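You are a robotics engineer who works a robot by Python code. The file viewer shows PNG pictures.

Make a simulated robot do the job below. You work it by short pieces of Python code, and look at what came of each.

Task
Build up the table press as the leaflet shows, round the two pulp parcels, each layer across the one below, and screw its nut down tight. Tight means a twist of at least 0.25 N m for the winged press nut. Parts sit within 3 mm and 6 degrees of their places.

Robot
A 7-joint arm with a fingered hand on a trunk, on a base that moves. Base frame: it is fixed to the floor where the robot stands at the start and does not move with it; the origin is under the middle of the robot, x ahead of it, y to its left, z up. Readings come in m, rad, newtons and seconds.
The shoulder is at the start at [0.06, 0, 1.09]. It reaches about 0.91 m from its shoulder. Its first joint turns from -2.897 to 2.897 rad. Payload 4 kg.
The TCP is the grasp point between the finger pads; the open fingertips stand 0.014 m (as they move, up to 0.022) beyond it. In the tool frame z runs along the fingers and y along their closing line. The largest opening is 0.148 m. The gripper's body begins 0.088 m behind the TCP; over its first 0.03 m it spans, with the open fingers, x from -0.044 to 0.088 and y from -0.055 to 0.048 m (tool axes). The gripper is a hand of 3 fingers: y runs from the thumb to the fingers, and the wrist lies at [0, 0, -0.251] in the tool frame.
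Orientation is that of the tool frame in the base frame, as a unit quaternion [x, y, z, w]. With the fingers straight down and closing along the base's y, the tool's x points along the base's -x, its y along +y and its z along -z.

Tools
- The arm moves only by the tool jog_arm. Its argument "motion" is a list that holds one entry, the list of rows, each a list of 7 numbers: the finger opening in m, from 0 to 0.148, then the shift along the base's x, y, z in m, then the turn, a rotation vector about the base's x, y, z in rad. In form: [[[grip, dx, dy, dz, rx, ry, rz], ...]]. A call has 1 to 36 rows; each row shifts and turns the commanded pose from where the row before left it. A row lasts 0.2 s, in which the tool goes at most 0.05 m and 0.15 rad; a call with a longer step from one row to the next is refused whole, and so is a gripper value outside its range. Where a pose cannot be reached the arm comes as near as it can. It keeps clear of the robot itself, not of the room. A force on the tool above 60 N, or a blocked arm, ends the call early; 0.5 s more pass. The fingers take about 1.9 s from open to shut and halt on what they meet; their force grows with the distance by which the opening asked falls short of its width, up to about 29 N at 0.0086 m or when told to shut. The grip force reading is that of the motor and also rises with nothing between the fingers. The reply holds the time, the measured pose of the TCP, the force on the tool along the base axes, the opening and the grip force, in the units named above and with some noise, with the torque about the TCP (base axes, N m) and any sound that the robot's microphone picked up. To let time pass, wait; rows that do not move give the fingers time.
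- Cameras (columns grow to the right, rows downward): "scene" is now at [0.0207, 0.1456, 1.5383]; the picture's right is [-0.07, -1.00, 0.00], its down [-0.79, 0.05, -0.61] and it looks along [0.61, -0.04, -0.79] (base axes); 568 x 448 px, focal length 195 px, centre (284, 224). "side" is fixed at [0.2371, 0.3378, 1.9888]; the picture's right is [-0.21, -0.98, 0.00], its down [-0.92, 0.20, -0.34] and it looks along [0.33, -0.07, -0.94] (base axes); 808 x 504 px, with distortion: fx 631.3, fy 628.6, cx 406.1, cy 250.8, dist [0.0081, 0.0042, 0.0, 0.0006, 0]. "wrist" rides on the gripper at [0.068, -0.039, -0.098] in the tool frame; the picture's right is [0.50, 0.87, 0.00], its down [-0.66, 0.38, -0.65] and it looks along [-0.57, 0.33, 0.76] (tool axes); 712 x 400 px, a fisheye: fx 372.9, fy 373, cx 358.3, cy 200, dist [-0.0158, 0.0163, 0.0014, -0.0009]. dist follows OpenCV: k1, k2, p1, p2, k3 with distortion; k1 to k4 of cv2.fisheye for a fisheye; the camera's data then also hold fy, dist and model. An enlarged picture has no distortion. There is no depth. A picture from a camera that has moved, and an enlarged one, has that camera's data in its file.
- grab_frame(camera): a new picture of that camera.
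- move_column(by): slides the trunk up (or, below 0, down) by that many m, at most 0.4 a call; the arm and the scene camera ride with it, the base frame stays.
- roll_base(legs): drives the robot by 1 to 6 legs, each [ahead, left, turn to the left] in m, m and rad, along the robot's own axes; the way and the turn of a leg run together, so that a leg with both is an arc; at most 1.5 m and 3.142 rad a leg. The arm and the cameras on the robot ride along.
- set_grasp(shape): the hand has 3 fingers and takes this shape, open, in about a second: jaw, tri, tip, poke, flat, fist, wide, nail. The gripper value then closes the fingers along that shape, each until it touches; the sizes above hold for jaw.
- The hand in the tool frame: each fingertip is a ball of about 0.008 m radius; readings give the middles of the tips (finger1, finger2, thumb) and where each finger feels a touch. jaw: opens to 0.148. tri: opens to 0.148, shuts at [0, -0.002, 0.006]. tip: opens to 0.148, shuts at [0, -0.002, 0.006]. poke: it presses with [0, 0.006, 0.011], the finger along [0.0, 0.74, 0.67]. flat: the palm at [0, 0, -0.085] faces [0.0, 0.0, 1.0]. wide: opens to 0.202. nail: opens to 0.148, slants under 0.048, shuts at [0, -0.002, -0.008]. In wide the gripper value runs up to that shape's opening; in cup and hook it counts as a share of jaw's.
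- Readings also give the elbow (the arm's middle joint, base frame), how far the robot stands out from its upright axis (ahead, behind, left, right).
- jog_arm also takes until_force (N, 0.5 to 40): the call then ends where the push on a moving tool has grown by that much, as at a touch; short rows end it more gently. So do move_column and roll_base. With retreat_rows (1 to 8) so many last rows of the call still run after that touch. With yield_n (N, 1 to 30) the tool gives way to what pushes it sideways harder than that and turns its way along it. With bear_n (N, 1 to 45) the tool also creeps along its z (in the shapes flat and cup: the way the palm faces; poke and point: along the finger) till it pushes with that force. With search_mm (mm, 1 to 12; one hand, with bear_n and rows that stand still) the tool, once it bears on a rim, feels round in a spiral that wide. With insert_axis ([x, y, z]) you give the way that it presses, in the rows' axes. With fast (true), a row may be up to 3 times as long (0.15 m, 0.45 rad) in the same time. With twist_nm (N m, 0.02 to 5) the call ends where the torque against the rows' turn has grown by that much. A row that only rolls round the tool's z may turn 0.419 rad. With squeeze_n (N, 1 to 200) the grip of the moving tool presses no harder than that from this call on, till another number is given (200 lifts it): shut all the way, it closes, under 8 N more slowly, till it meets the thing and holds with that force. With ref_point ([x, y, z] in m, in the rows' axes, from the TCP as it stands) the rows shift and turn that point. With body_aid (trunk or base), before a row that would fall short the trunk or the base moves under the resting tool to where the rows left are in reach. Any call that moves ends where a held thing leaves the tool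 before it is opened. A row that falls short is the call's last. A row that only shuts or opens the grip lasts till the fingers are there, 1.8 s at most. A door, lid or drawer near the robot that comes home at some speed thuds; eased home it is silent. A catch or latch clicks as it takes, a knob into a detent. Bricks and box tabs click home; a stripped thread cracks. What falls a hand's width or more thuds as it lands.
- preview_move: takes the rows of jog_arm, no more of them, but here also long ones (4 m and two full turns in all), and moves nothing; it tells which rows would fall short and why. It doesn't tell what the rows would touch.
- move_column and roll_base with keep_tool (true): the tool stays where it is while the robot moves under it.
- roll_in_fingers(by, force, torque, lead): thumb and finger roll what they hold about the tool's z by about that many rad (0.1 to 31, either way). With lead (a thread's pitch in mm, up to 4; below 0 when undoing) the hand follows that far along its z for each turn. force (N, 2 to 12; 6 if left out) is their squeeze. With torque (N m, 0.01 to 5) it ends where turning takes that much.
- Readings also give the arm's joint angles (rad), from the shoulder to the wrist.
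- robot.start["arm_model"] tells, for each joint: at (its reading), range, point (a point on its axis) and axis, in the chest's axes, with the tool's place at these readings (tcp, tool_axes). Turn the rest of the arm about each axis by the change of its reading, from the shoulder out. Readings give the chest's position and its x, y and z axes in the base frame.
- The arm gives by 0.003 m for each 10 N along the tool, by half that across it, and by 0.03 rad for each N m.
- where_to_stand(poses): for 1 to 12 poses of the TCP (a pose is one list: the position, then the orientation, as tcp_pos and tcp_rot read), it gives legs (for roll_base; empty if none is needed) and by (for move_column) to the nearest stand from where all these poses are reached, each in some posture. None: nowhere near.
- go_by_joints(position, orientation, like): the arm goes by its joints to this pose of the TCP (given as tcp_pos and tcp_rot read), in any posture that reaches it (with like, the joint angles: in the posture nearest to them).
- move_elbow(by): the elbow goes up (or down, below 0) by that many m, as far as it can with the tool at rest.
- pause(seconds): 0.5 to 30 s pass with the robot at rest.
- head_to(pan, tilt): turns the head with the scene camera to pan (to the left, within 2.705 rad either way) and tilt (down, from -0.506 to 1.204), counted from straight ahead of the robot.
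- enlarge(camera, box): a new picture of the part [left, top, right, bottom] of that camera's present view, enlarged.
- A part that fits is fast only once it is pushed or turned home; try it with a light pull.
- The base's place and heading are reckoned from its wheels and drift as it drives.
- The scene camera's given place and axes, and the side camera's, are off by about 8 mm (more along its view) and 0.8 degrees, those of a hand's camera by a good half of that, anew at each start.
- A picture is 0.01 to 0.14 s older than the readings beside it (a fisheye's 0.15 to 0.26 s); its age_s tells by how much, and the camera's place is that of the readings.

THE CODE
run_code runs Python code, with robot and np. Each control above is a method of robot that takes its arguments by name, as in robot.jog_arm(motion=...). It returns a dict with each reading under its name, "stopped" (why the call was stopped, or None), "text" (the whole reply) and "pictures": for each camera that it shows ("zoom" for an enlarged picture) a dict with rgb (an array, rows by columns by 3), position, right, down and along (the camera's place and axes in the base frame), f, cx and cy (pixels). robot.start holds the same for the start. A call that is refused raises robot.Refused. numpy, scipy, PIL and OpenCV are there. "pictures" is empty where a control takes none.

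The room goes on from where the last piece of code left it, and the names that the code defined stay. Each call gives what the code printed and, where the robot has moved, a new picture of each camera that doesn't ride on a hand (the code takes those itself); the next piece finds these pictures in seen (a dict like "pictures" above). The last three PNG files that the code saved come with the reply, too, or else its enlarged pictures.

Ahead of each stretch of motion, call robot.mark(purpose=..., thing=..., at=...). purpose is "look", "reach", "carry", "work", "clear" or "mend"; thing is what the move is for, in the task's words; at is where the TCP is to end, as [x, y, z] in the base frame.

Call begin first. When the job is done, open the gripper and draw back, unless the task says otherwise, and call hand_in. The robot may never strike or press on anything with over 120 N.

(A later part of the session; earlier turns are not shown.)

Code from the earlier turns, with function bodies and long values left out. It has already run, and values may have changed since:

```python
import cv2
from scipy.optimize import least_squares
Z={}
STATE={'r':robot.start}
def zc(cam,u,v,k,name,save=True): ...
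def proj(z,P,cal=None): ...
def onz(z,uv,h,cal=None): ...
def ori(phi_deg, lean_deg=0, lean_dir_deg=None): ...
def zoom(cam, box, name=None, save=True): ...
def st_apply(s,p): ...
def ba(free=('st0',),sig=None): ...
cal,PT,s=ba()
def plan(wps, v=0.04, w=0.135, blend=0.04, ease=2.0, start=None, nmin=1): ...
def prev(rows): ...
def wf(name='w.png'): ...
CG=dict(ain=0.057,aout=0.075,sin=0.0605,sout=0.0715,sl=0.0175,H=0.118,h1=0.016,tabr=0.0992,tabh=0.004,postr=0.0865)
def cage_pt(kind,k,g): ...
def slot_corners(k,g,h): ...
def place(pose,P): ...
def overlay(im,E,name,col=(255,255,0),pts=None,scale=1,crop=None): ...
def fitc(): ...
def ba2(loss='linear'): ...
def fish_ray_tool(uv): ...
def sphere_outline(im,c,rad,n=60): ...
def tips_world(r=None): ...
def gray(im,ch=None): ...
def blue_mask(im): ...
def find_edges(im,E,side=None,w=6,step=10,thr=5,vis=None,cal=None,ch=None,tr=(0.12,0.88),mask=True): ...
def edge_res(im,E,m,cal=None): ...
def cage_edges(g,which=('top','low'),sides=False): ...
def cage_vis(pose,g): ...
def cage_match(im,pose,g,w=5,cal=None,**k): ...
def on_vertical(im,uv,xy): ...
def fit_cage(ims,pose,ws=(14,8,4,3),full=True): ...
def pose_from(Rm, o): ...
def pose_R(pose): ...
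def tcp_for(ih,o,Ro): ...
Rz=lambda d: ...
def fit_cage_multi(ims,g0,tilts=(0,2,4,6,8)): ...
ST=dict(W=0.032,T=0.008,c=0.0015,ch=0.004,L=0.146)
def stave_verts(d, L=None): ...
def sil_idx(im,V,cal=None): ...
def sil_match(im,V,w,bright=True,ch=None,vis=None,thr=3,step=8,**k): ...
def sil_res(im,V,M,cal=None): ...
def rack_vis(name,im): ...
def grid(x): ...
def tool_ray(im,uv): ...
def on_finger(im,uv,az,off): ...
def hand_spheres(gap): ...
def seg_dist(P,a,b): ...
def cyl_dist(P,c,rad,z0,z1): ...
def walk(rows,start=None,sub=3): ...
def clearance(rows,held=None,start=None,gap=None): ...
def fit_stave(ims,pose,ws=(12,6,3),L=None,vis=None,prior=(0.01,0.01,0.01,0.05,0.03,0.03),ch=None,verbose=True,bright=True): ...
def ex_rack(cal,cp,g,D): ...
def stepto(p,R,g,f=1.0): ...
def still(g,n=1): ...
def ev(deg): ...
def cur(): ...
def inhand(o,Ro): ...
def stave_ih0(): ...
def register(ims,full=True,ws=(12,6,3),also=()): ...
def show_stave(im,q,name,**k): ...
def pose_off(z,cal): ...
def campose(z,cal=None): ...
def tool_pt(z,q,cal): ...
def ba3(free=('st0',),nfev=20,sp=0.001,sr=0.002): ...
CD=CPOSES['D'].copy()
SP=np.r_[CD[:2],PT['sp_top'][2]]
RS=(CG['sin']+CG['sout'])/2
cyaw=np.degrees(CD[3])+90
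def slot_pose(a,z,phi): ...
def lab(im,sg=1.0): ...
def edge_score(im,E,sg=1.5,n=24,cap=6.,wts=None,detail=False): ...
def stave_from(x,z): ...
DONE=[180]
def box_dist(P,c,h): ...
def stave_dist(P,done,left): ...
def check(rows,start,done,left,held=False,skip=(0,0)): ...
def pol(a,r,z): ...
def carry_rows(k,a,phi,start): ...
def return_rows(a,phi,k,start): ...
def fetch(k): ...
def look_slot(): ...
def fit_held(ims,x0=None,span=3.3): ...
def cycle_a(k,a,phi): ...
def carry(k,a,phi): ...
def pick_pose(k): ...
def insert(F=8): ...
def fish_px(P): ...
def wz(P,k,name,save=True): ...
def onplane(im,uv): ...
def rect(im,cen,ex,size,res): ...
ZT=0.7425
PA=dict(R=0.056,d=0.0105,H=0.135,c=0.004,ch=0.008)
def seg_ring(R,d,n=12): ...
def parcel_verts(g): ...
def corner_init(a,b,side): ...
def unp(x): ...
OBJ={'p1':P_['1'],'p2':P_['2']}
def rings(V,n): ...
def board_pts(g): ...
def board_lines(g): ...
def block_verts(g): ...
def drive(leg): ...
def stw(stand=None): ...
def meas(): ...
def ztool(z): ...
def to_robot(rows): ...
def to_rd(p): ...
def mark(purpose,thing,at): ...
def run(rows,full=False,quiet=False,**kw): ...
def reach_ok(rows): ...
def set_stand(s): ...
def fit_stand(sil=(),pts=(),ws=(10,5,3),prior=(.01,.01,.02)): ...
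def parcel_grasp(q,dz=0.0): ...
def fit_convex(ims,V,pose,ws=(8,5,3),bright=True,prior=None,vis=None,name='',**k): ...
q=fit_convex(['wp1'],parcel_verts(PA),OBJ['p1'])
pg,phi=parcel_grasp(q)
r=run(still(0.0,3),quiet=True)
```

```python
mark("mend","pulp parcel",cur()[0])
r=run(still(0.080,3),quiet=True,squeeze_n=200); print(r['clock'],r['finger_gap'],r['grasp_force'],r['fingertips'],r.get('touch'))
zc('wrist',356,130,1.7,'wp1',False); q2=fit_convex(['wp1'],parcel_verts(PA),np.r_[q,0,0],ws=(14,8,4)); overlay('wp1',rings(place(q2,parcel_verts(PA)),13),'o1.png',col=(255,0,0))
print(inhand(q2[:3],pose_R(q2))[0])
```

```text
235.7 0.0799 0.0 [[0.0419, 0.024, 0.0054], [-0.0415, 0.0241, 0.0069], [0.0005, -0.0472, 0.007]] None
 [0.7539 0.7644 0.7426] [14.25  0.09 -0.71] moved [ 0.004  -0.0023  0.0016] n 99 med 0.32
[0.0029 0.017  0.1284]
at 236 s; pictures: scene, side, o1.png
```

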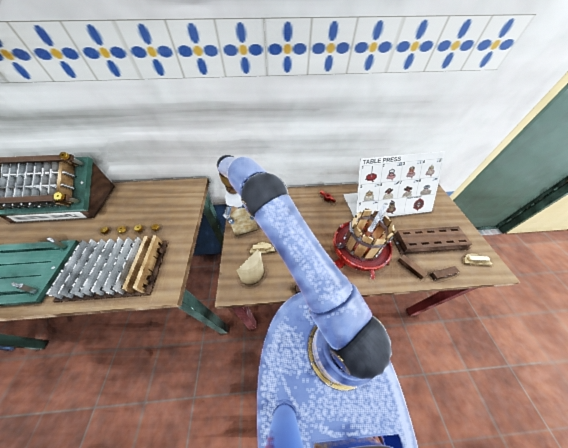

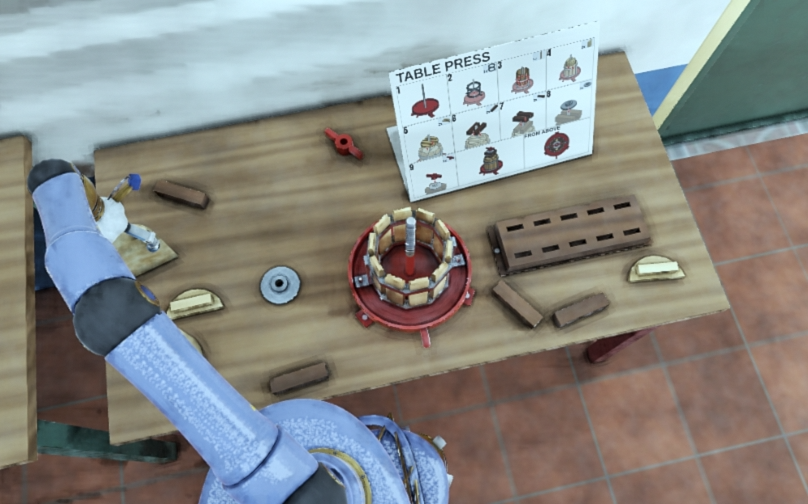

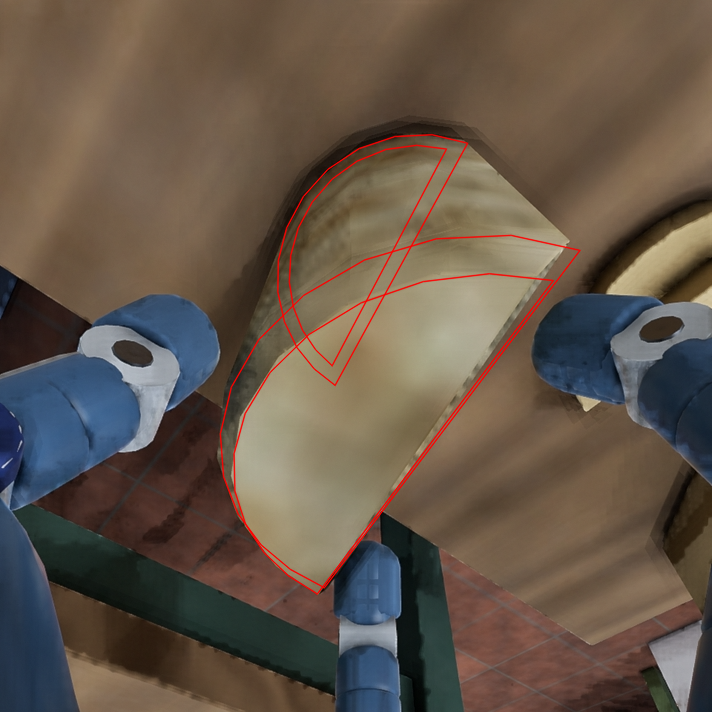

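```python
q3=fit_convex(['wp1'],parcel_verts(PA),np.array([0.7545,0.7655,0.7415,np.radians(15)]),ws=(16,10,5,3),prior=[.005,.005,.002,.1])
overlay('wp1',rings(place(q3,parcel_verts(PA)),13),'o1.png',col=(255,0,0))
pg,phi=parcel_grasp(q3); pg[2]=cur()[0][2]+0.001; print(pg-cur()[0],phi)
```

```text
[0.7535 0.7638 0.7429] [16.05] moved [-0.001  -0.0017  0.0014] n 119 med 0.23
[ 0.0033 -0.0007  0.001 ] 196.0530691897393
at 236 s; pictures: o1.png
```

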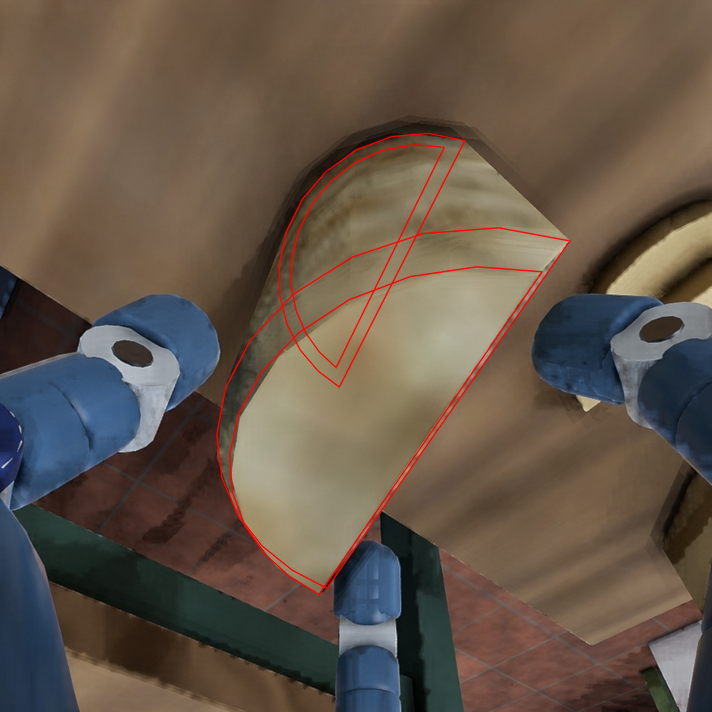

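```python
row=stepto(pg,ori(195),0.072); h=[0.076]+[x/2 for x in row[1:]]
rows=[h,[0.072]+h[1:]]; assert reach_ok(rows)
r=run(rows+still(0.056,4),quiet=True); print(r['clock'],r['finger_gap'],r['grasp_force'],r['fingertips'],r.get('touch'),r.get('mean force'),r['moment'])
```

```text
238.0 0.0555 6.8 [[0.0199, 0.0178, 0.0031], [-0.0196, 0.0181, 0.0028], [0.0, -0.0404, 0.0063]] [[0.0201, 0.0127, 0.0026], [-0.0199, 0.0127, 0.0028], [-0.001, -0.0343, 0.0063]] [-0.27, 0.05, 0.25] [-0.01, 0.03, 0.01]
at 238 s; pictures: scene, side
```

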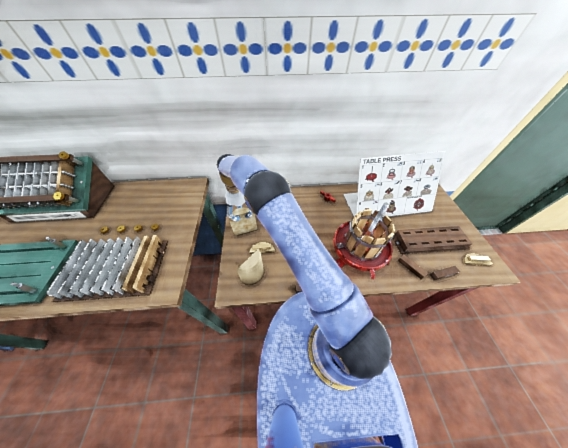

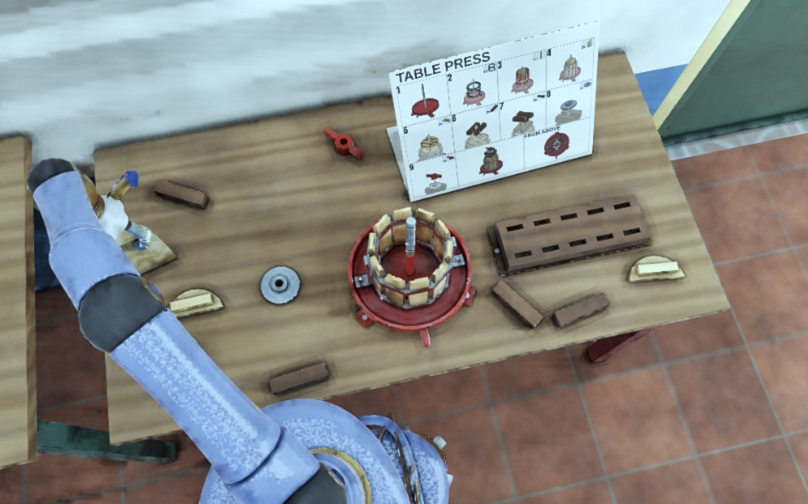

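```python
zc('wrist',356,130,1.7,'wp1',False); q4=fit_convex(['wp1'],parcel_verts(PA),np.r_[q3,0,0],ws=(10,5,3)); ih4=inhand(q4[:3],pose_R(q4)); print(ih4[0])
mark("carry","pulp parcel",pol(-90,0.0225,0.965))
p,R=cur(); r=run(plan([(p+[0,0,0.03],)],v=0.012)+still(0.056,3),quiet=True); print(r['clock'],r['stopped'],r['finger_gap'],r['grasp_force'],r['fingertips'],r.get('touch'),r.get('mean force'),r['moment'])
def held_pose(ih):
    p,R=meas(); return pose_from(R*ih[1],p+R.apply(ih[0]))
zc('wrist',356,130,1.7,'wp1',False); q5=fit_convex(['wp1'],parcel_verts(PA),held_pose(ih4),ws=(10,5,3),prior=[.005,.005,.005,.05,.05,.05]); ih5=inhand(q5[:3],pose_R(q5)); print(ih5[0])
overlay('wp1',rings(place(q5,parcel_verts(PA)),13),'o1.png',col=(255,0,0))
```

```text
[0.7515 0.7634 0.744 ] [15.   -0.32  1.62] moved [-0.002  -0.0003  0.0011] n 117 med 0.19
[-0.0014  0.0248  0.1301]
239.9 None 0.06 13.7 [[0.0285, 0.0161, 0.0055], [-0.0272, 0.0165, 0.0049], [-0.0001, -0.042, 0.006]] [[0.0281, 0.0109, 0.005], [-0.0278, 0.0127, 0.0049], [-0.0007, -0.0372, 0.0064]] [0.09, 0.04, -5.08] [0.01, 0.07, -0.04]
 [0.752  0.7661 0.7739] [14.55  0.32  0.38] moved [0.0015 0.0021 0.0004] n 59 med 0.25
[-0.0031  0.0229  0.1297]
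at 240 s; pictures: scene, side, o1.png
```

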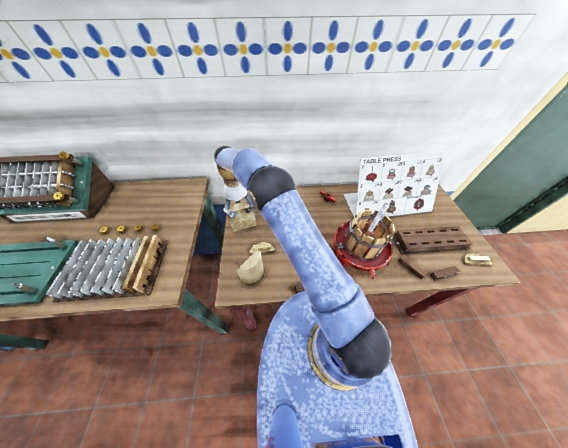

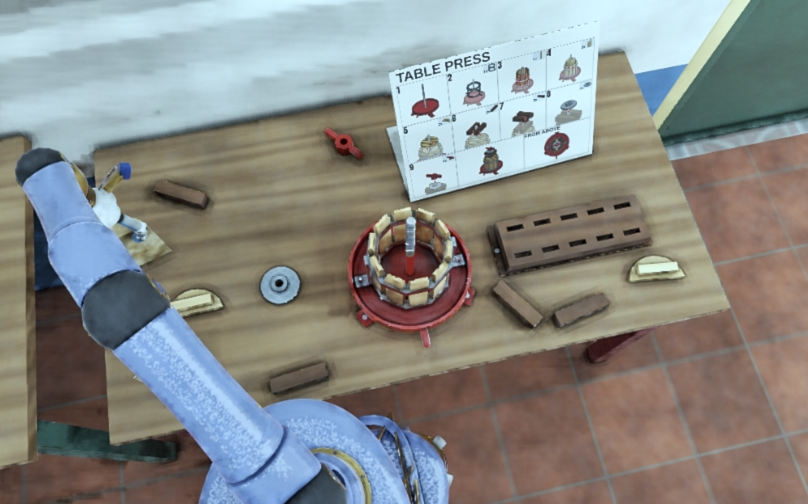

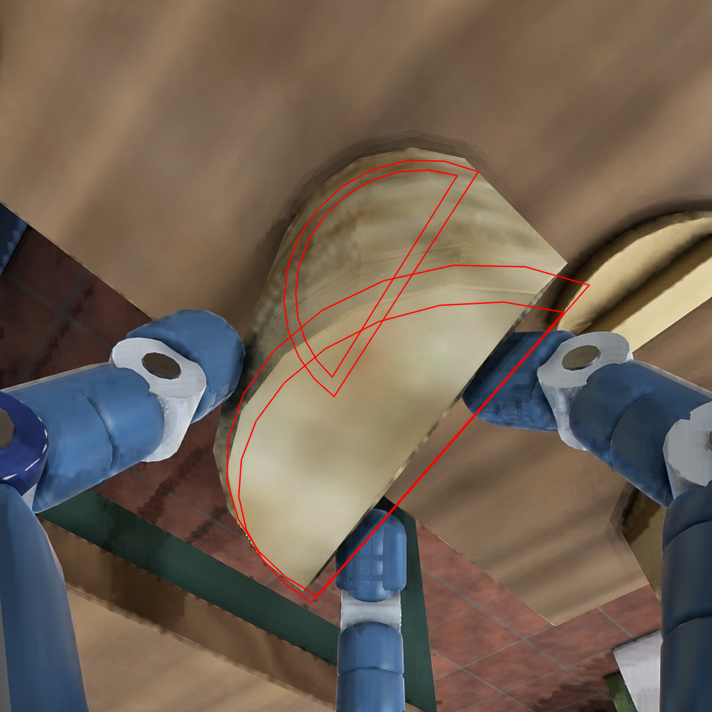

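```python
def fit_held_convex(im,V,g0,name='',n=10,**k):
    rng=np.random.default_rng(0); best=None
    import io,contextlib
    for i in range(n):
        g=np.array(g0,float)+(0 if i==0 else rng.normal(size=6)*[.0025,.0025,.003,.03,.02,.02])
        with contextlib.redirect_stdout(io.StringIO()): qq=fit_convex([im],V,g,ws=(20,10,5,3),prior=[.01,.01,.01,.1,.1,.1],**k)
        Vw=place(qq,V); m=sil_match(im,Vw,2.5,thr=2,step=6,bright=k.get('bright',True),vis=k.get('vis')); sc=(np.abs(sil_res(im,Vw,m))<0.8).sum()
        if best is None or sc>best[0]: best=(sc,qq)
    qq=best[1]; ih=inhand(qq[:3],pose_R(qq)); print(name,'inliers',best[0],qq[:3],np.degrees(qq[3:]).round(2),'in tool',ih[0])
    return qq,ih
q5,ih5=fit_held_convex('wp1',parcel_verts(PA),held_pose(ih4))
overlay('wp1',rings(place(q5,parcel_verts(PA)),13),'o1.png',col=(255,0,0))
print('top centre in tool',inhand(place(q5,[0.03,0,PA['H']]),pose_R(q5))[0])
```

```text
inliers 74 [0.757  0.7667 0.7706] [15.72  0.52  0.3 ] in tool [-0.0024  0.0179  0.1329]
top centre in tool [-0.0013 -0.0126 -0.0028]
at 240 s; pictures: o1.png
```

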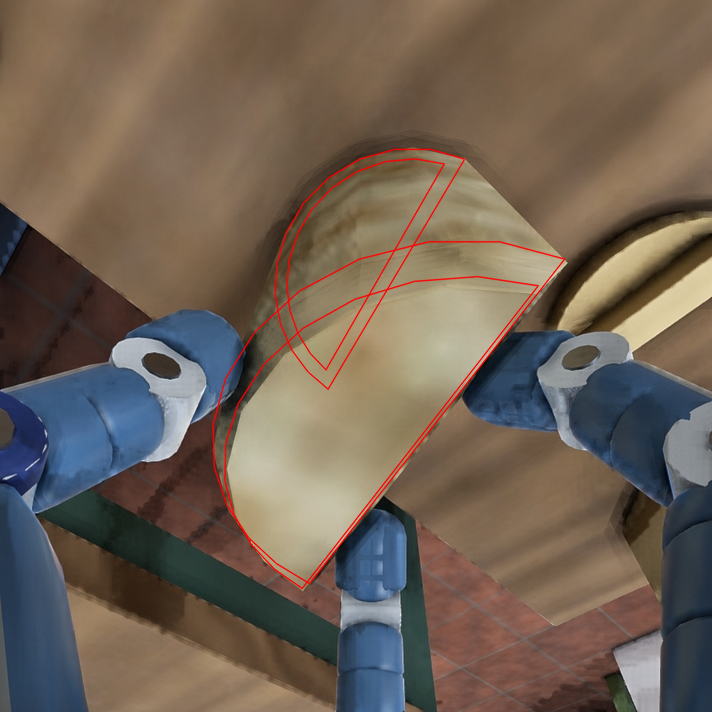

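```python
def hs(r=None):
    r=r or STATE['r']; print(r['clock'],r['stopped'],'gap',r['finger_gap'],'gf',r['grasp_force'],r['fingertips'],'touch',r.get('touch'),'F',r.get('mean force',r['force']),r['moment'])
r=run(still(0.052,5),quiet=True); hs()
zc('wrist',356,130,1.7,'wp1',False); q6,ih6=fit_held_convex('wp1',parcel_verts(PA),held_pose(ih5))
overlay('wp1',rings(place(q6,parcel_verts(PA)),13),'o1.png',col=(255,0,0))
print('top centre in tool',inhand(place(q6,[0.03,0,PA['H']]),pose_R(q6))[0])
```

```text
241.4 None gap 0.0591 gf 24.7 [[0.0267, 0.0148, 0.0049], [-0.0267, 0.0172, 0.005], [-0.0001, -0.042, 0.006]] touch [[0.0268, 0.0103, 0.0044], [-0.0266, 0.0121, 0.0054], [-0.0012, -0.0372, 0.005]] F [0.09, 0.08, -5.07] [-0.02, 0.03, -0.01]
 inliers 73 [0.757  0.7669 0.7708] [15.7   0.45  0.24] in tool [-0.0025  0.0178  0.1328]
top centre in tool [-0.0016 -0.0127 -0.003 ]
at 241 s; pictures: scene, side, o1.png
```

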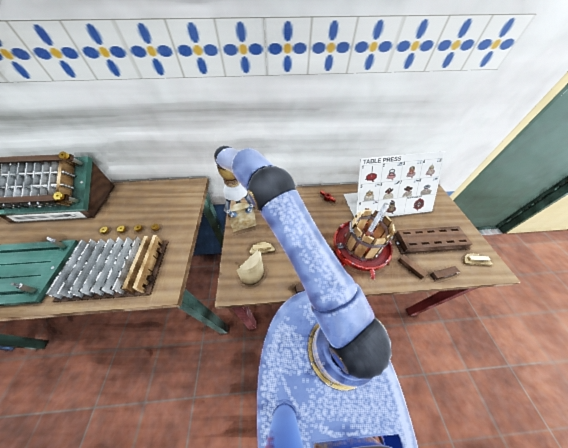

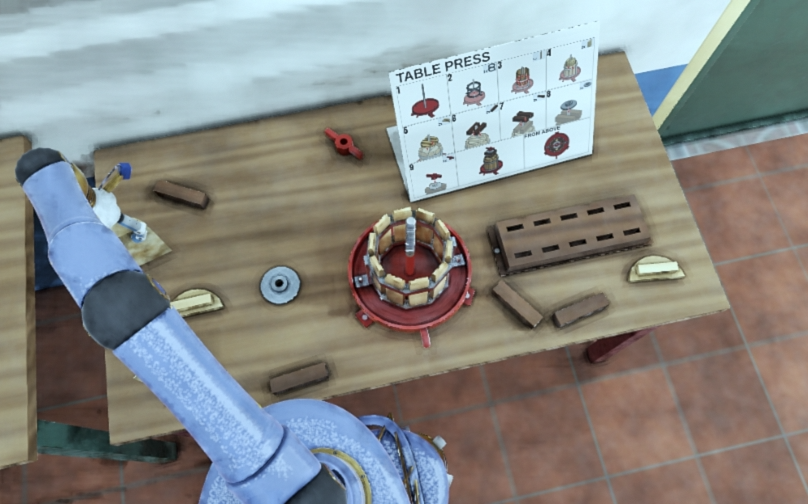

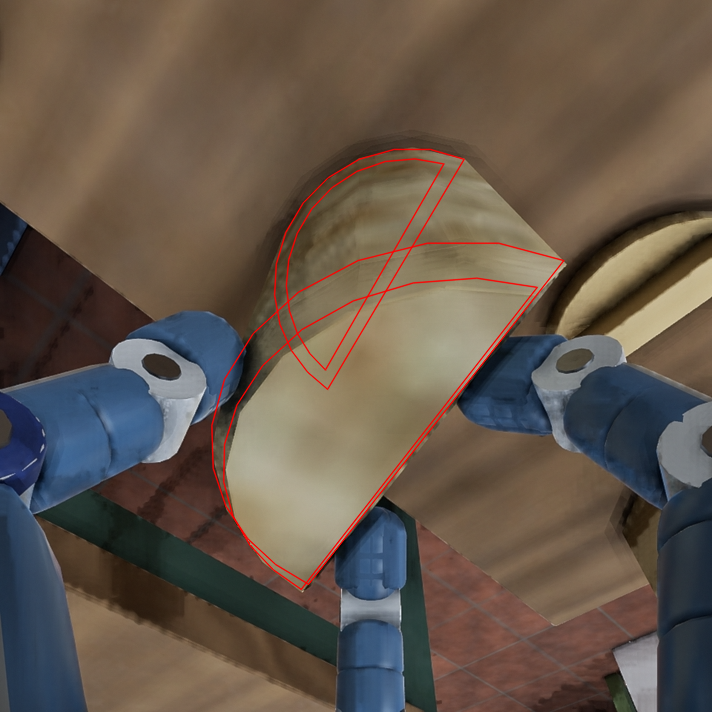

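```python
ihp=ih6
def held_pts(ih,V): return ih[0]+ih[1].apply(V)
def dense_parcel():
    r=seg_ring(PA['R'],PA['d'],24); f=np.c_[np.full(23,PA['d']),np.linspace(-.056,.056,23)]; r=np.r_[r,f]
    return np.concatenate([np.c_[r,np.full(len(r),z)] for z in np.linspace(0,PA['H'],6)])
def check2(rows,held=None,gap=None,start=None,top=0.9407):
    out=[]
    for p,R,g in walk(rows,start):
        S=hand_spheres(gap if gap is not None else g); P=p+R.apply(S[:,:3]); a=(cyl_dist(P,SP,0.008,0.79,SP[2])-S[:,3]).min(); b=(cyl_dist(P,SP,0.085,0.79,top)-S[:,3]).min(); c=d=9
        if held is not None: Q=p+R.apply(held); c=cyl_dist(Q,SP,0.008,0.79,SP[2]).min(); d=cyl_dist(Q,SP,0.085,0.79,top).min()
        out.append((a,b,c,d))
    o=np.array(out).reshape(len(rows),3,4).min(1); print(len(rows),'rows; least hand-spindle, hand-stack, held-spindle, held-stack',o.min(0).round(4),'at',o.argmin(0)); return o
S3=np.r_[SP[:2],0]
W=[([0.75,0.72,0.88],10),([0.70,0.45,0.96],0),(S3+[0.042,0.03,0.96],-15),(S3+[0.022,-0.018,0.96],-58),(S3+[0,-0.010,0.958],-88),(S3+[0,-0.003,0.953],-90)]
wps=[tcp_for(ihp,o,Rz(a)) for o,a in W]
rows=plan(wps,v=[0.025,0.035,0.035,0.025,0.02,0.01],w=0.11,blend=[0.06,0.08,0.04,0.02,0.005],ease=2.5)
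o=check2(rows,held_pts(ihp,dense_parcel()),gap=0.06); assert reach_ok(rows) and o[:,2].min()>0.002 and o[:,3].min()>0.008
mark("carry","pulp parcel",wps[-1][0]-[0,0,0.12])
r=run(rows+still(0.052,2),quiet=True); hs(); print(meas()[0]-wps[-1][0],r['joint angles'])
zc('wrist',356,110,1.6,'wq',False); zc('side',420,250,5,'sq',False); zc('scene',365,225,6,'cq',False)
q7,ih7=fit_held_convex('wq',parcel_verts(PA),held_pose(ihp),bright=None)
E=rings(place(q7,parcel_verts(PA)),13)+list(place(CD,cage_edges(CG,('top',))))
for im in('wq','sq','cq'): overlay(im,E,im+'.png',col=(255,0,0),pts=[SP])
```

```text
33 rows; least hand-spindle, hand-stack, held-spindle, held-stack [0.0295 0.1311 0.0042 0.0123] at [32 32 32 32]
248.6 None gap 0.0591 gf 24.8 [[0.0259, 0.0142, 0.0048], [-0.0262, 0.0164, 0.005], [-0.0008, -0.042, 0.0051]] touch [[0.0255, 0.0091, 0.0044], [-0.0265, 0.011, 0.0047], [-0.0007, -0.0384, 0.0046]] F [-0.37, -0.09, -5.14] [0.07, 0.01, 0.01]
[ 0.0009  0.0011 -0.001 ] [0.984, 0.361, 0.543, 1.559, -0.199, 1.285, -1.974]
 inliers 70 [0.6264 0.2494 0.954 ] [-88.88   0.55   0.3 ] in tool [-0.0008  0.0187  0.1309]
at 249 s; pictures: scene, side, wq.png, sq.png, cq.png
```

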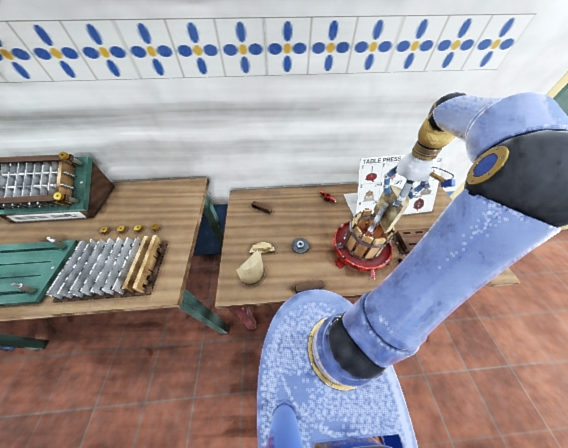

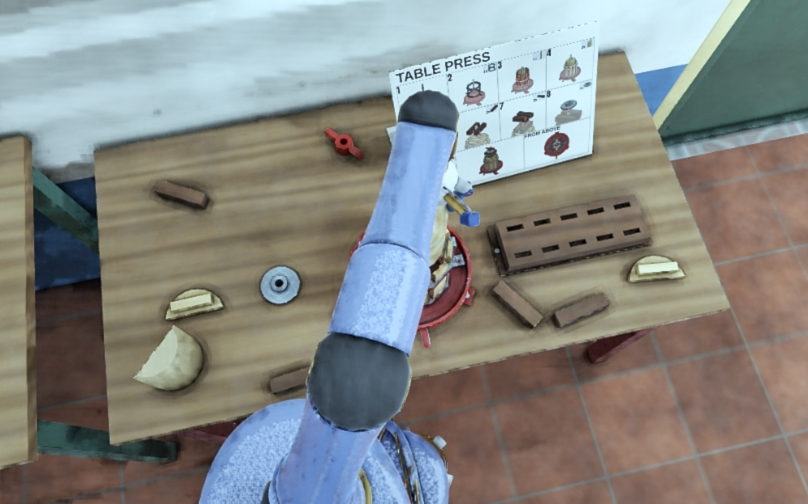

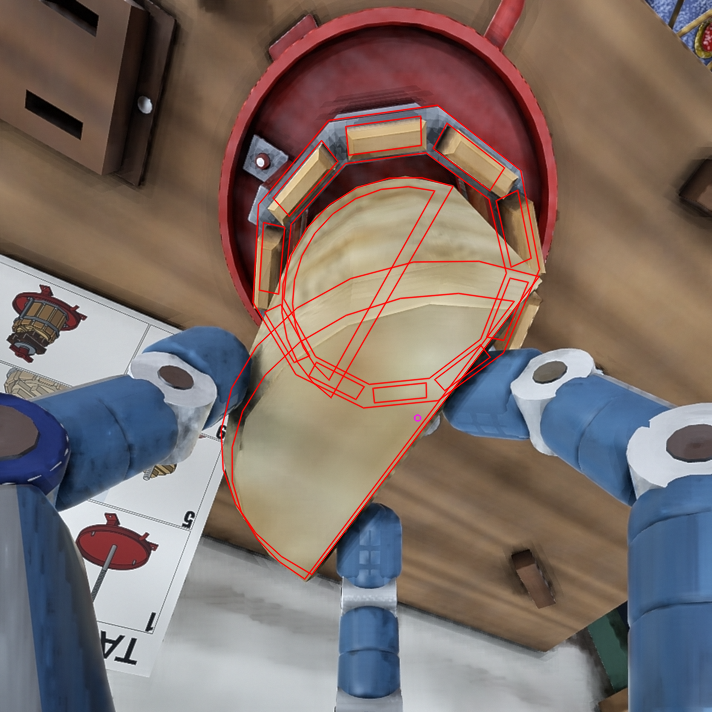

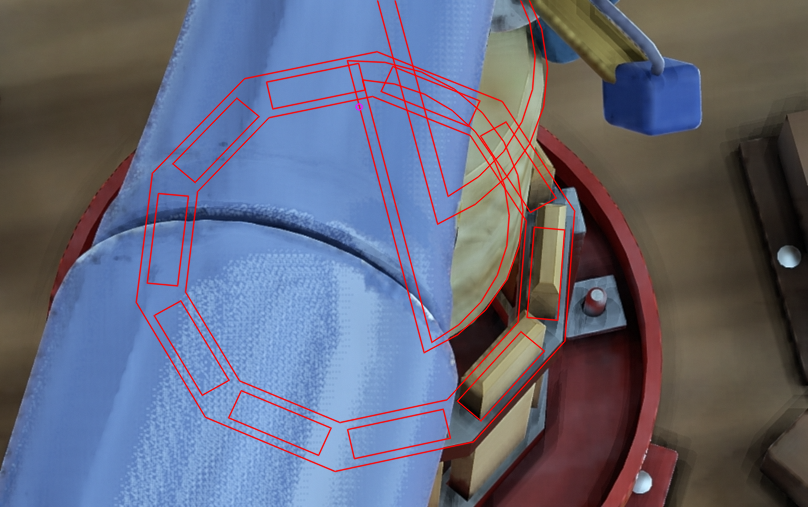

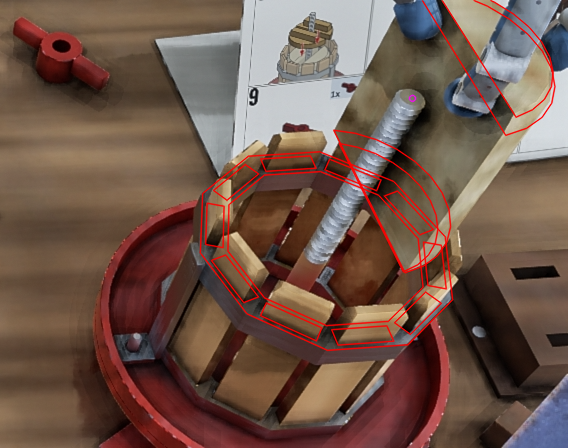

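```python
def stave_tops():
    return np.array([[V[i],V[(i+1)%4]] for a in DONE for V in [place(np.r_[pol(a,RS,0.9407),np.radians(a)],stave_verts(ST))[:4]] for i in range(4)])
def fit_cage_w(im,occl=None,ws=(8,5,3),dz=True):
    """x,y,(z,yaw) of the frame in this picture; occl = world vertices of a convex occluder"""
    hull=None if occl is None else cv2.convexHull(proj(im,occl).astype(np.float32)); E=cage_edges(CG); pose=CD.copy()
    keep=np.r_[np.arange(20)]  # outer and inner edges of the top ring
    for w in ws:
        m=cage_match(im,pose,CG,w,thr=3); m=m[np.isin(m[:,0],keep)]
        if hull is not None: m=m[[cv2.pointPolygonTest(hull,(float(u),float(v)),True)<-5 for u,v in m[:,2:4]]]
        s=least_squares(lambda x:np.r_[edge_res(im,place(x,E),m)/2,(x-CD)/[.004,.004,.001,.005]],pose,loss='cauchy',f_scale=.5,x_scale=.001); pose=s.x
    print(im,'frame seen - model',pose-CD,'n',len(m),'med',np.median(np.abs(s.fun)).round(2)); return pose
Vp=place(q7,parcel_verts(PA))
cw=fit_cage_w('wq',Vp); cc=fit_cage_w('cq',Vp,ws=(4,3))
print('pin',proj('wq',PT['pinR']),onz('wq',(262,161),PT['pinR'][2])-PT['pinR'],'screw',onz('wq',(145,104),PT['rackscr'][2])-PT['rackscr'],'spindle top scene',onz('cq',(410,98),SP[2])-SP)
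zc('wrist',400,200,6,'wq2'); print(proj('wq2',SP))
```

```text
wq frame seen - model [0.0002 0.0009 0.0012 0.0006] n 51 med 0.11
cq frame seen - model [ 0.0001  0.0011  0.     -0.0002] n 20 med 0.13
pin [259.4854 162.273 ] [-0.0015  0.0012  0.    ] screw [0.0003 0.0003 0.    ] spindle top scene [0.0004 0.0013 0.    ]
[373.3162  59.1761]
at 249 s; pictures: wq2.png
```

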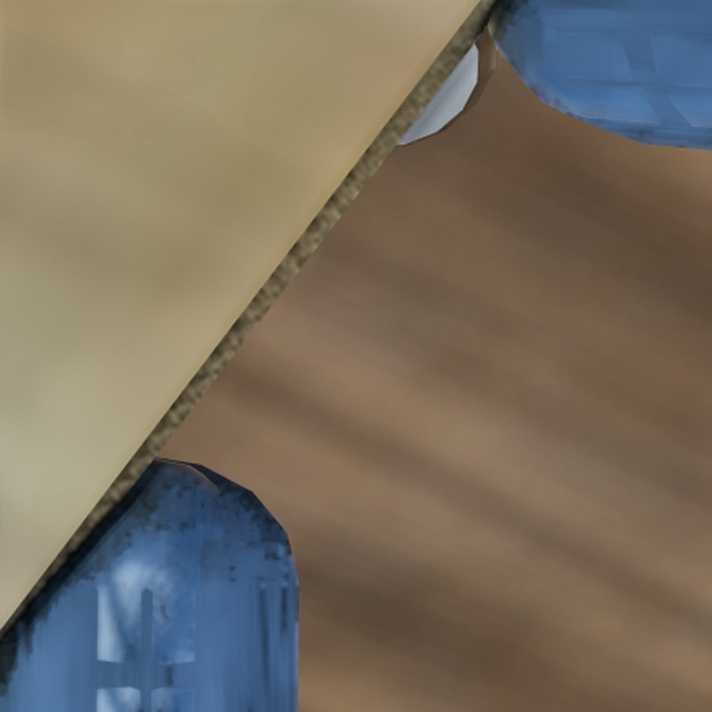

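```python
pt,Rt_=tcp_for(ih7,np.r_[cw[:2]+[0,-0.0012],0.945],Rz(-90+cyaw)); pm,Rm=meas(); p,R=cur()
d=(pt-p); d[2]=0; dr=(Rt_*R.inv()).as_rotvec(); print(d,np.degrees(dr))
tot=pm[2]-0.9675
rows=[[0.052,d[0]*.4,d[1]*.4,-0.005,*(dr*.4)]]*2+[[0.052,0,0,-(tot-0.016)/6,0,0,0]]*6+[[0.052,0,0,-0.002,0,0,0]]*3
mark("carry","pulp parcel",np.r_[pt[:2],0.9675])
r=run(rows,until_force=4); hs()
zc('wrist',356,130,1.7,'wq',False); q8,ih8=fit_held_convex('wq',parcel_verts(PA),held_pose(ih7),bright=None,vis=lambda p,t:p[2]>0.93,n=4)
overlay('wq',rings(place(q8,parcel_verts(PA)),13)[2:],'wq.png',col=(255,0,0)); zc('scene',372,228,6,'cq')
```

```text
[0.0009 0.0022 0.    ] [-0.4166 -0.2313 -0.6741]
t 254.0 stop None | tcp [0.624  0.2272 0.9671] phi 88.97 zaxis [-0.0061 -0.0079 -1.    ] | F [0.0, 0.1, -4.9] M [0.05, 0.04, 0.03] gap 0.0593 gf 24.5
254.0 None gap 0.0593 gf 24.5 [[0.0259, 0.0142, 0.0048], [-0.0262, 0.0164, 0.005], [-0.0008, -0.042, 0.0051]] touch [[0.0257, 0.0091, 0.0042], [-0.0262, 0.0111, 0.0053], [-0.0002, -0.0381, 0.0044]] F [0.0, 0.1, -4.9] [0.05, 0.04, 0.03]
 inliers 41 [0.6299 0.2505 0.8369] [-89.57   1.11  -0.45] in tool [-0.0037  0.0209  0.13  ]
at 254 s; pictures: scene, side, wq.png, cq.png
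```

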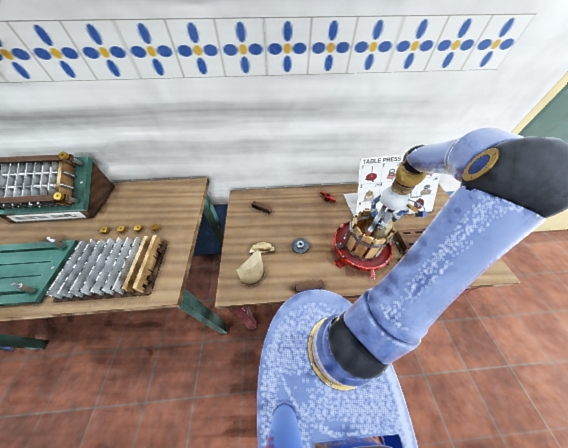

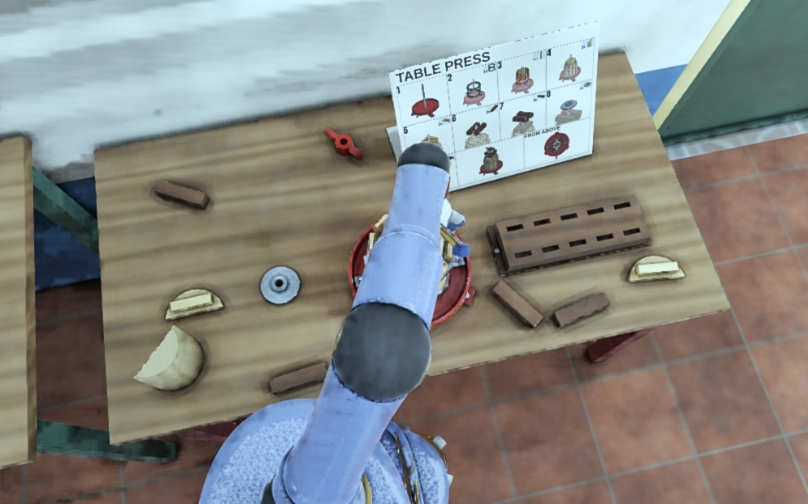

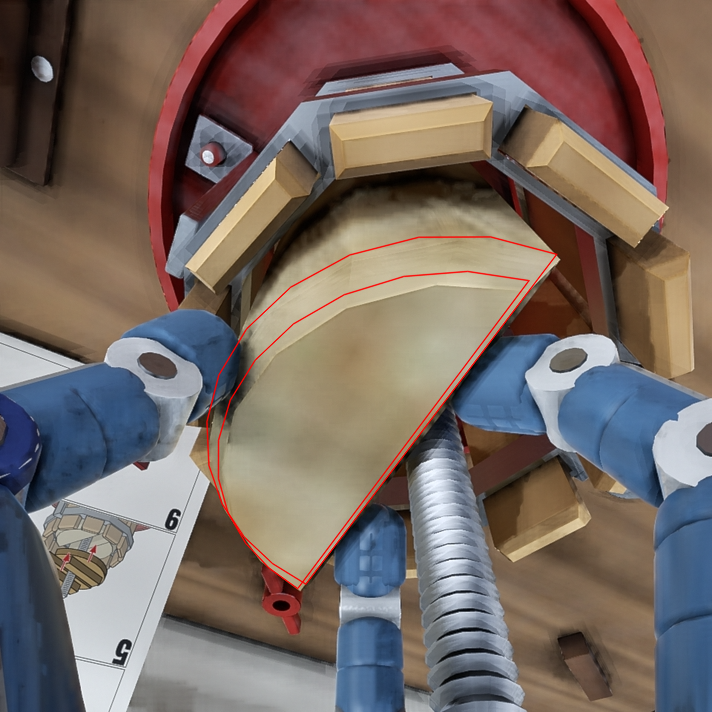

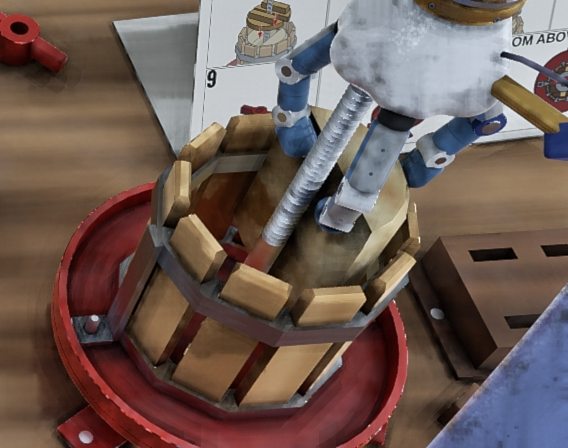

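```python
r=run([[0.052,0,0,-0.001,0,0,0]]*6,until_force=2.5); hs(); print(meas()[0])
```

```text
t 255.6 stop None | tcp [0.6253 0.227  0.9607] phi 88.97 zaxis [-0.0061 -0.0079 -1.    ] | F [0.1, -0.2, -3.8] M [0.02, -0.01, 0.0] gap 0.0593 gf 24.2
255.6 None gap 0.0593 gf 24.2 [[0.0259, 0.0142, 0.0048], [-0.0262, 0.0164, 0.005], [-0.0008, -0.042, 0.0051]] touch [[0.0258, 0.0098, 0.0044], [-0.0247, 0.011, 0.0049], [-0.0011, -0.0385, 0.0046]] F [0.1, -0.2, -3.8] [0.02, -0.01, 0.0]
[0.6279 0.2305 0.9607]
at 256 s; pictures: scene, side
```

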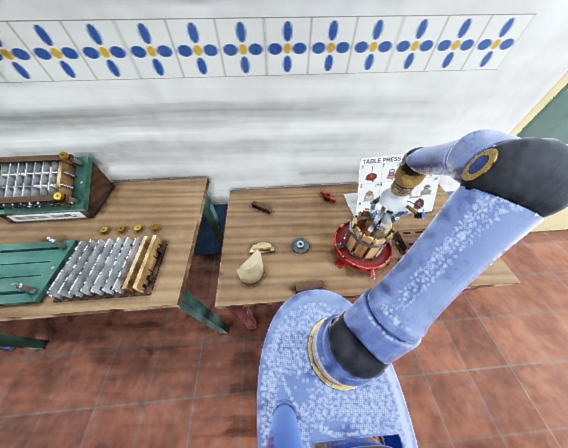

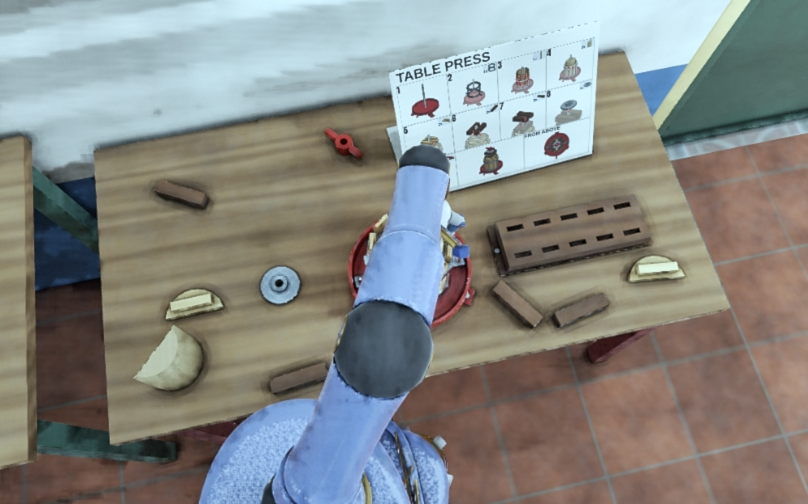

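```python
mark("clear","pulp parcel",cur()[0]+[0,0,0.11])
r=run(still(0.072,3),True)
zc('wrist',356,130,1.7,'wq',False)
g0=np.r_[SP[0],SP[1]-0.001,0.791,-np.pi/2,0,0]
overlay('wq',rings(place(g0,parcel_verts(PA)),13)[2:],'wq.png',col=(255,0,0)); zc('scene',368,235,6,'cq',False); overlay('cq',rings(place(g0,parcel_verts(PA)),13)[3:],'cq.png',col=(255,0,0),scale=1.5)
```

```text
t 257.2 stop None | tcp [0.6255 0.2269 0.9608] phi 88.40 zaxis [-0.0041 -0.0099 -0.9999] | F [0.2, 0.1, 0.5] M [0.0, 0.01, 0.0] gap 0.0717 gf 0.1
clock: 257.2
tcp_pos: [0.6255, 0.2269, 0.9608]
tcp_rot: [0.014, 1.0, -0.005, -0.002]
force: [0.2, 0.1, 0.5]
mean force: [-0.15, 0.16, -0.39]
moment: [0.0, 0.01, 0.0]
finger_gap: 0.0717
grasp_force: 0.1
shape: jaw
fingertips: [[0.038, 0.0219, 0.0064], [-0.0384, 0.022, 0.0061], [-0.0009, -0.0442, 0.0063]]
joint angles: [0.939, 0.489, 0.482, 1.777, -0.284, 0.942, -1.881]
elbow: [0.3642, 0.3349, 1.3757]
joints allow a turn about the tool's z of: [5.934, -1.745]
trunk travel left (down, up): [-0.528, 0.062]
robot x, y, heading: [0.183, 0.4775, -0.007]
stands out: [0.517, 0.315, 0.328, 0.325]
chest position: [0.1803, 0.4765, 1.092]
chest axes: [[1.0, -0.003, 0.0], [0.003, 1.0, 0.0], [0.0, 0.0, 1.0]]
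head pan, tilt: [-0.068, 0.918]
at 257 s; pictures: scene, side, wq.png, cq.png
```

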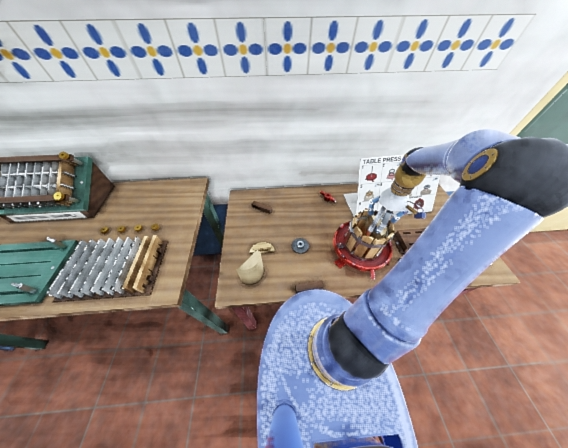

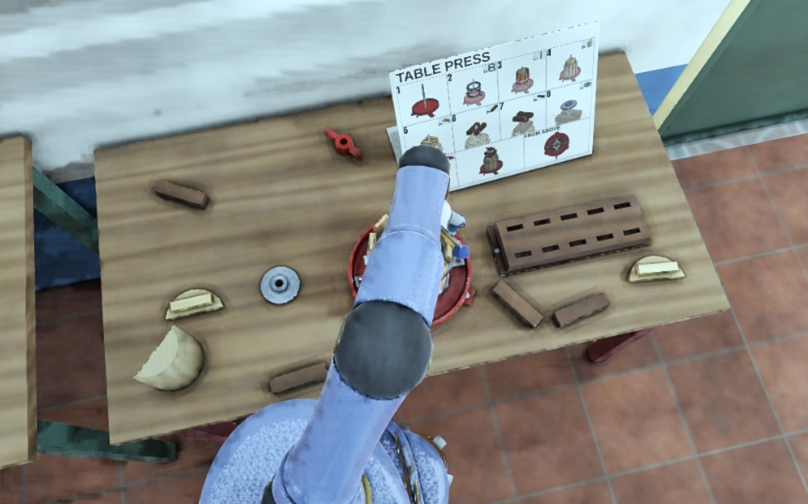

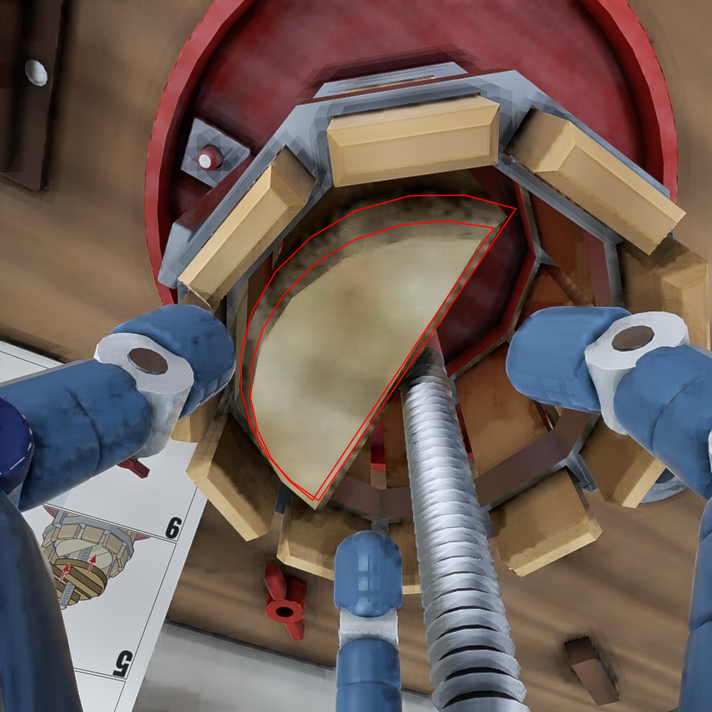

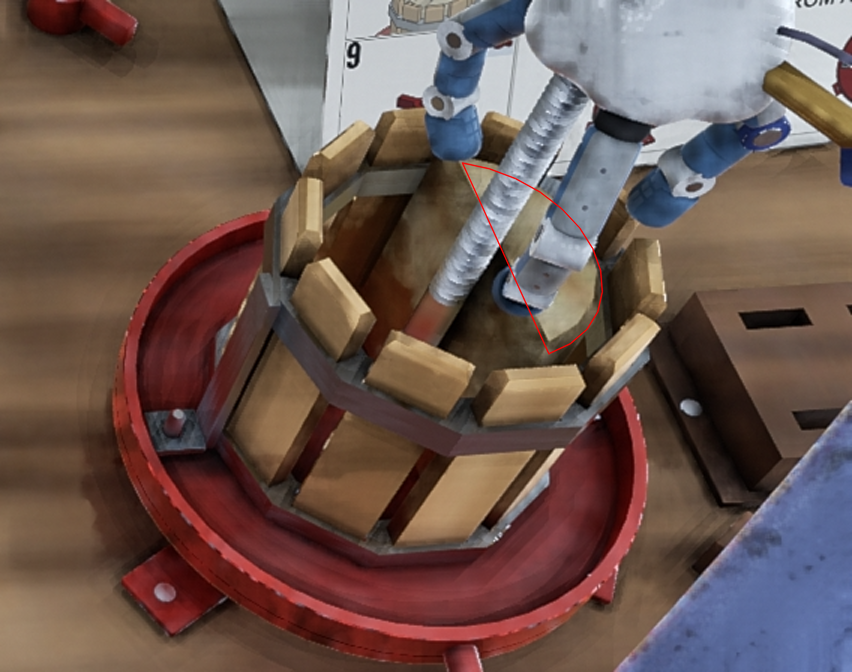

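```python
pg,phi=parcel_grasp(OBJ['p2']); print(pg,phi)
p,R=cur()
rows=plan([([p[0],p[1],1.095],R,0.075),([0.59,0.45,1.08],ori(68),0.09),(pg+[0,0,0.085],ori(phi),0.096),(pg+[0,0,0.04],ori(phi),0.096)],v=[0.035,0.045,0.045,0.025],blend=[0.03,0.08,0.03])
o=check2(rows); assert reach_ok(rows); print(o[:8,0].round(3))
mark("reach","pulp parcel",pg)
r=run(rows+still(0.096,1)); print(meas()[0]-pg)
zc('wrist',356,130,1.7,'wp2',False); q=fit_convex(['wp2'],parcel_verts(PA),OBJ['p2'])
overlay('wp2',rings(place(q,parcel_verts(PA)),13),'o1.png',col=(255,0,0))
zc('side',414,255,6,'sb',False); overlay('sb',rings(place(g0,parcel_verts(PA)),13)[3:],'o2.png',col=(255,0,0),scale=1.5)
zc('scene',364,235,6,'cb',False); overlay('cb',rings(place(g0,parcel_verts(PA)),13)[3:],'o3.png',col=(255,0,0),scale=2,crop=(130,50,480,330))
```

```text
[0.5438 0.7253 0.8741] 46.460272236804
19 rows; least hand-spindle, hand-stack, held-spindle, held-stack [-0.0021  0.009   9.      9.    ] at [0 0 0 0]
[-0.002  0.012  0.023  0.023  0.029  0.028  0.029  0.054]
t 261.5 stop None | tcp [0.5408 0.7213 0.9126] phi 46.46 zaxis [ 0.0011 -0.0026 -1.    ] | F [-0.2, 0.4, 0.0] M [-0.02, 0.03, 0.01] gap 0.0947 gf 0.0
[-0.0013 -0.0006  0.0385]
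 [0.5595 0.7398 0.7406] [-135.4] moved [ 0.0009 -0.0011 -0.0019] n 88 med 0.25
at 262 s; pictures: scene, side, o1.png, o2.png, o3.png
```

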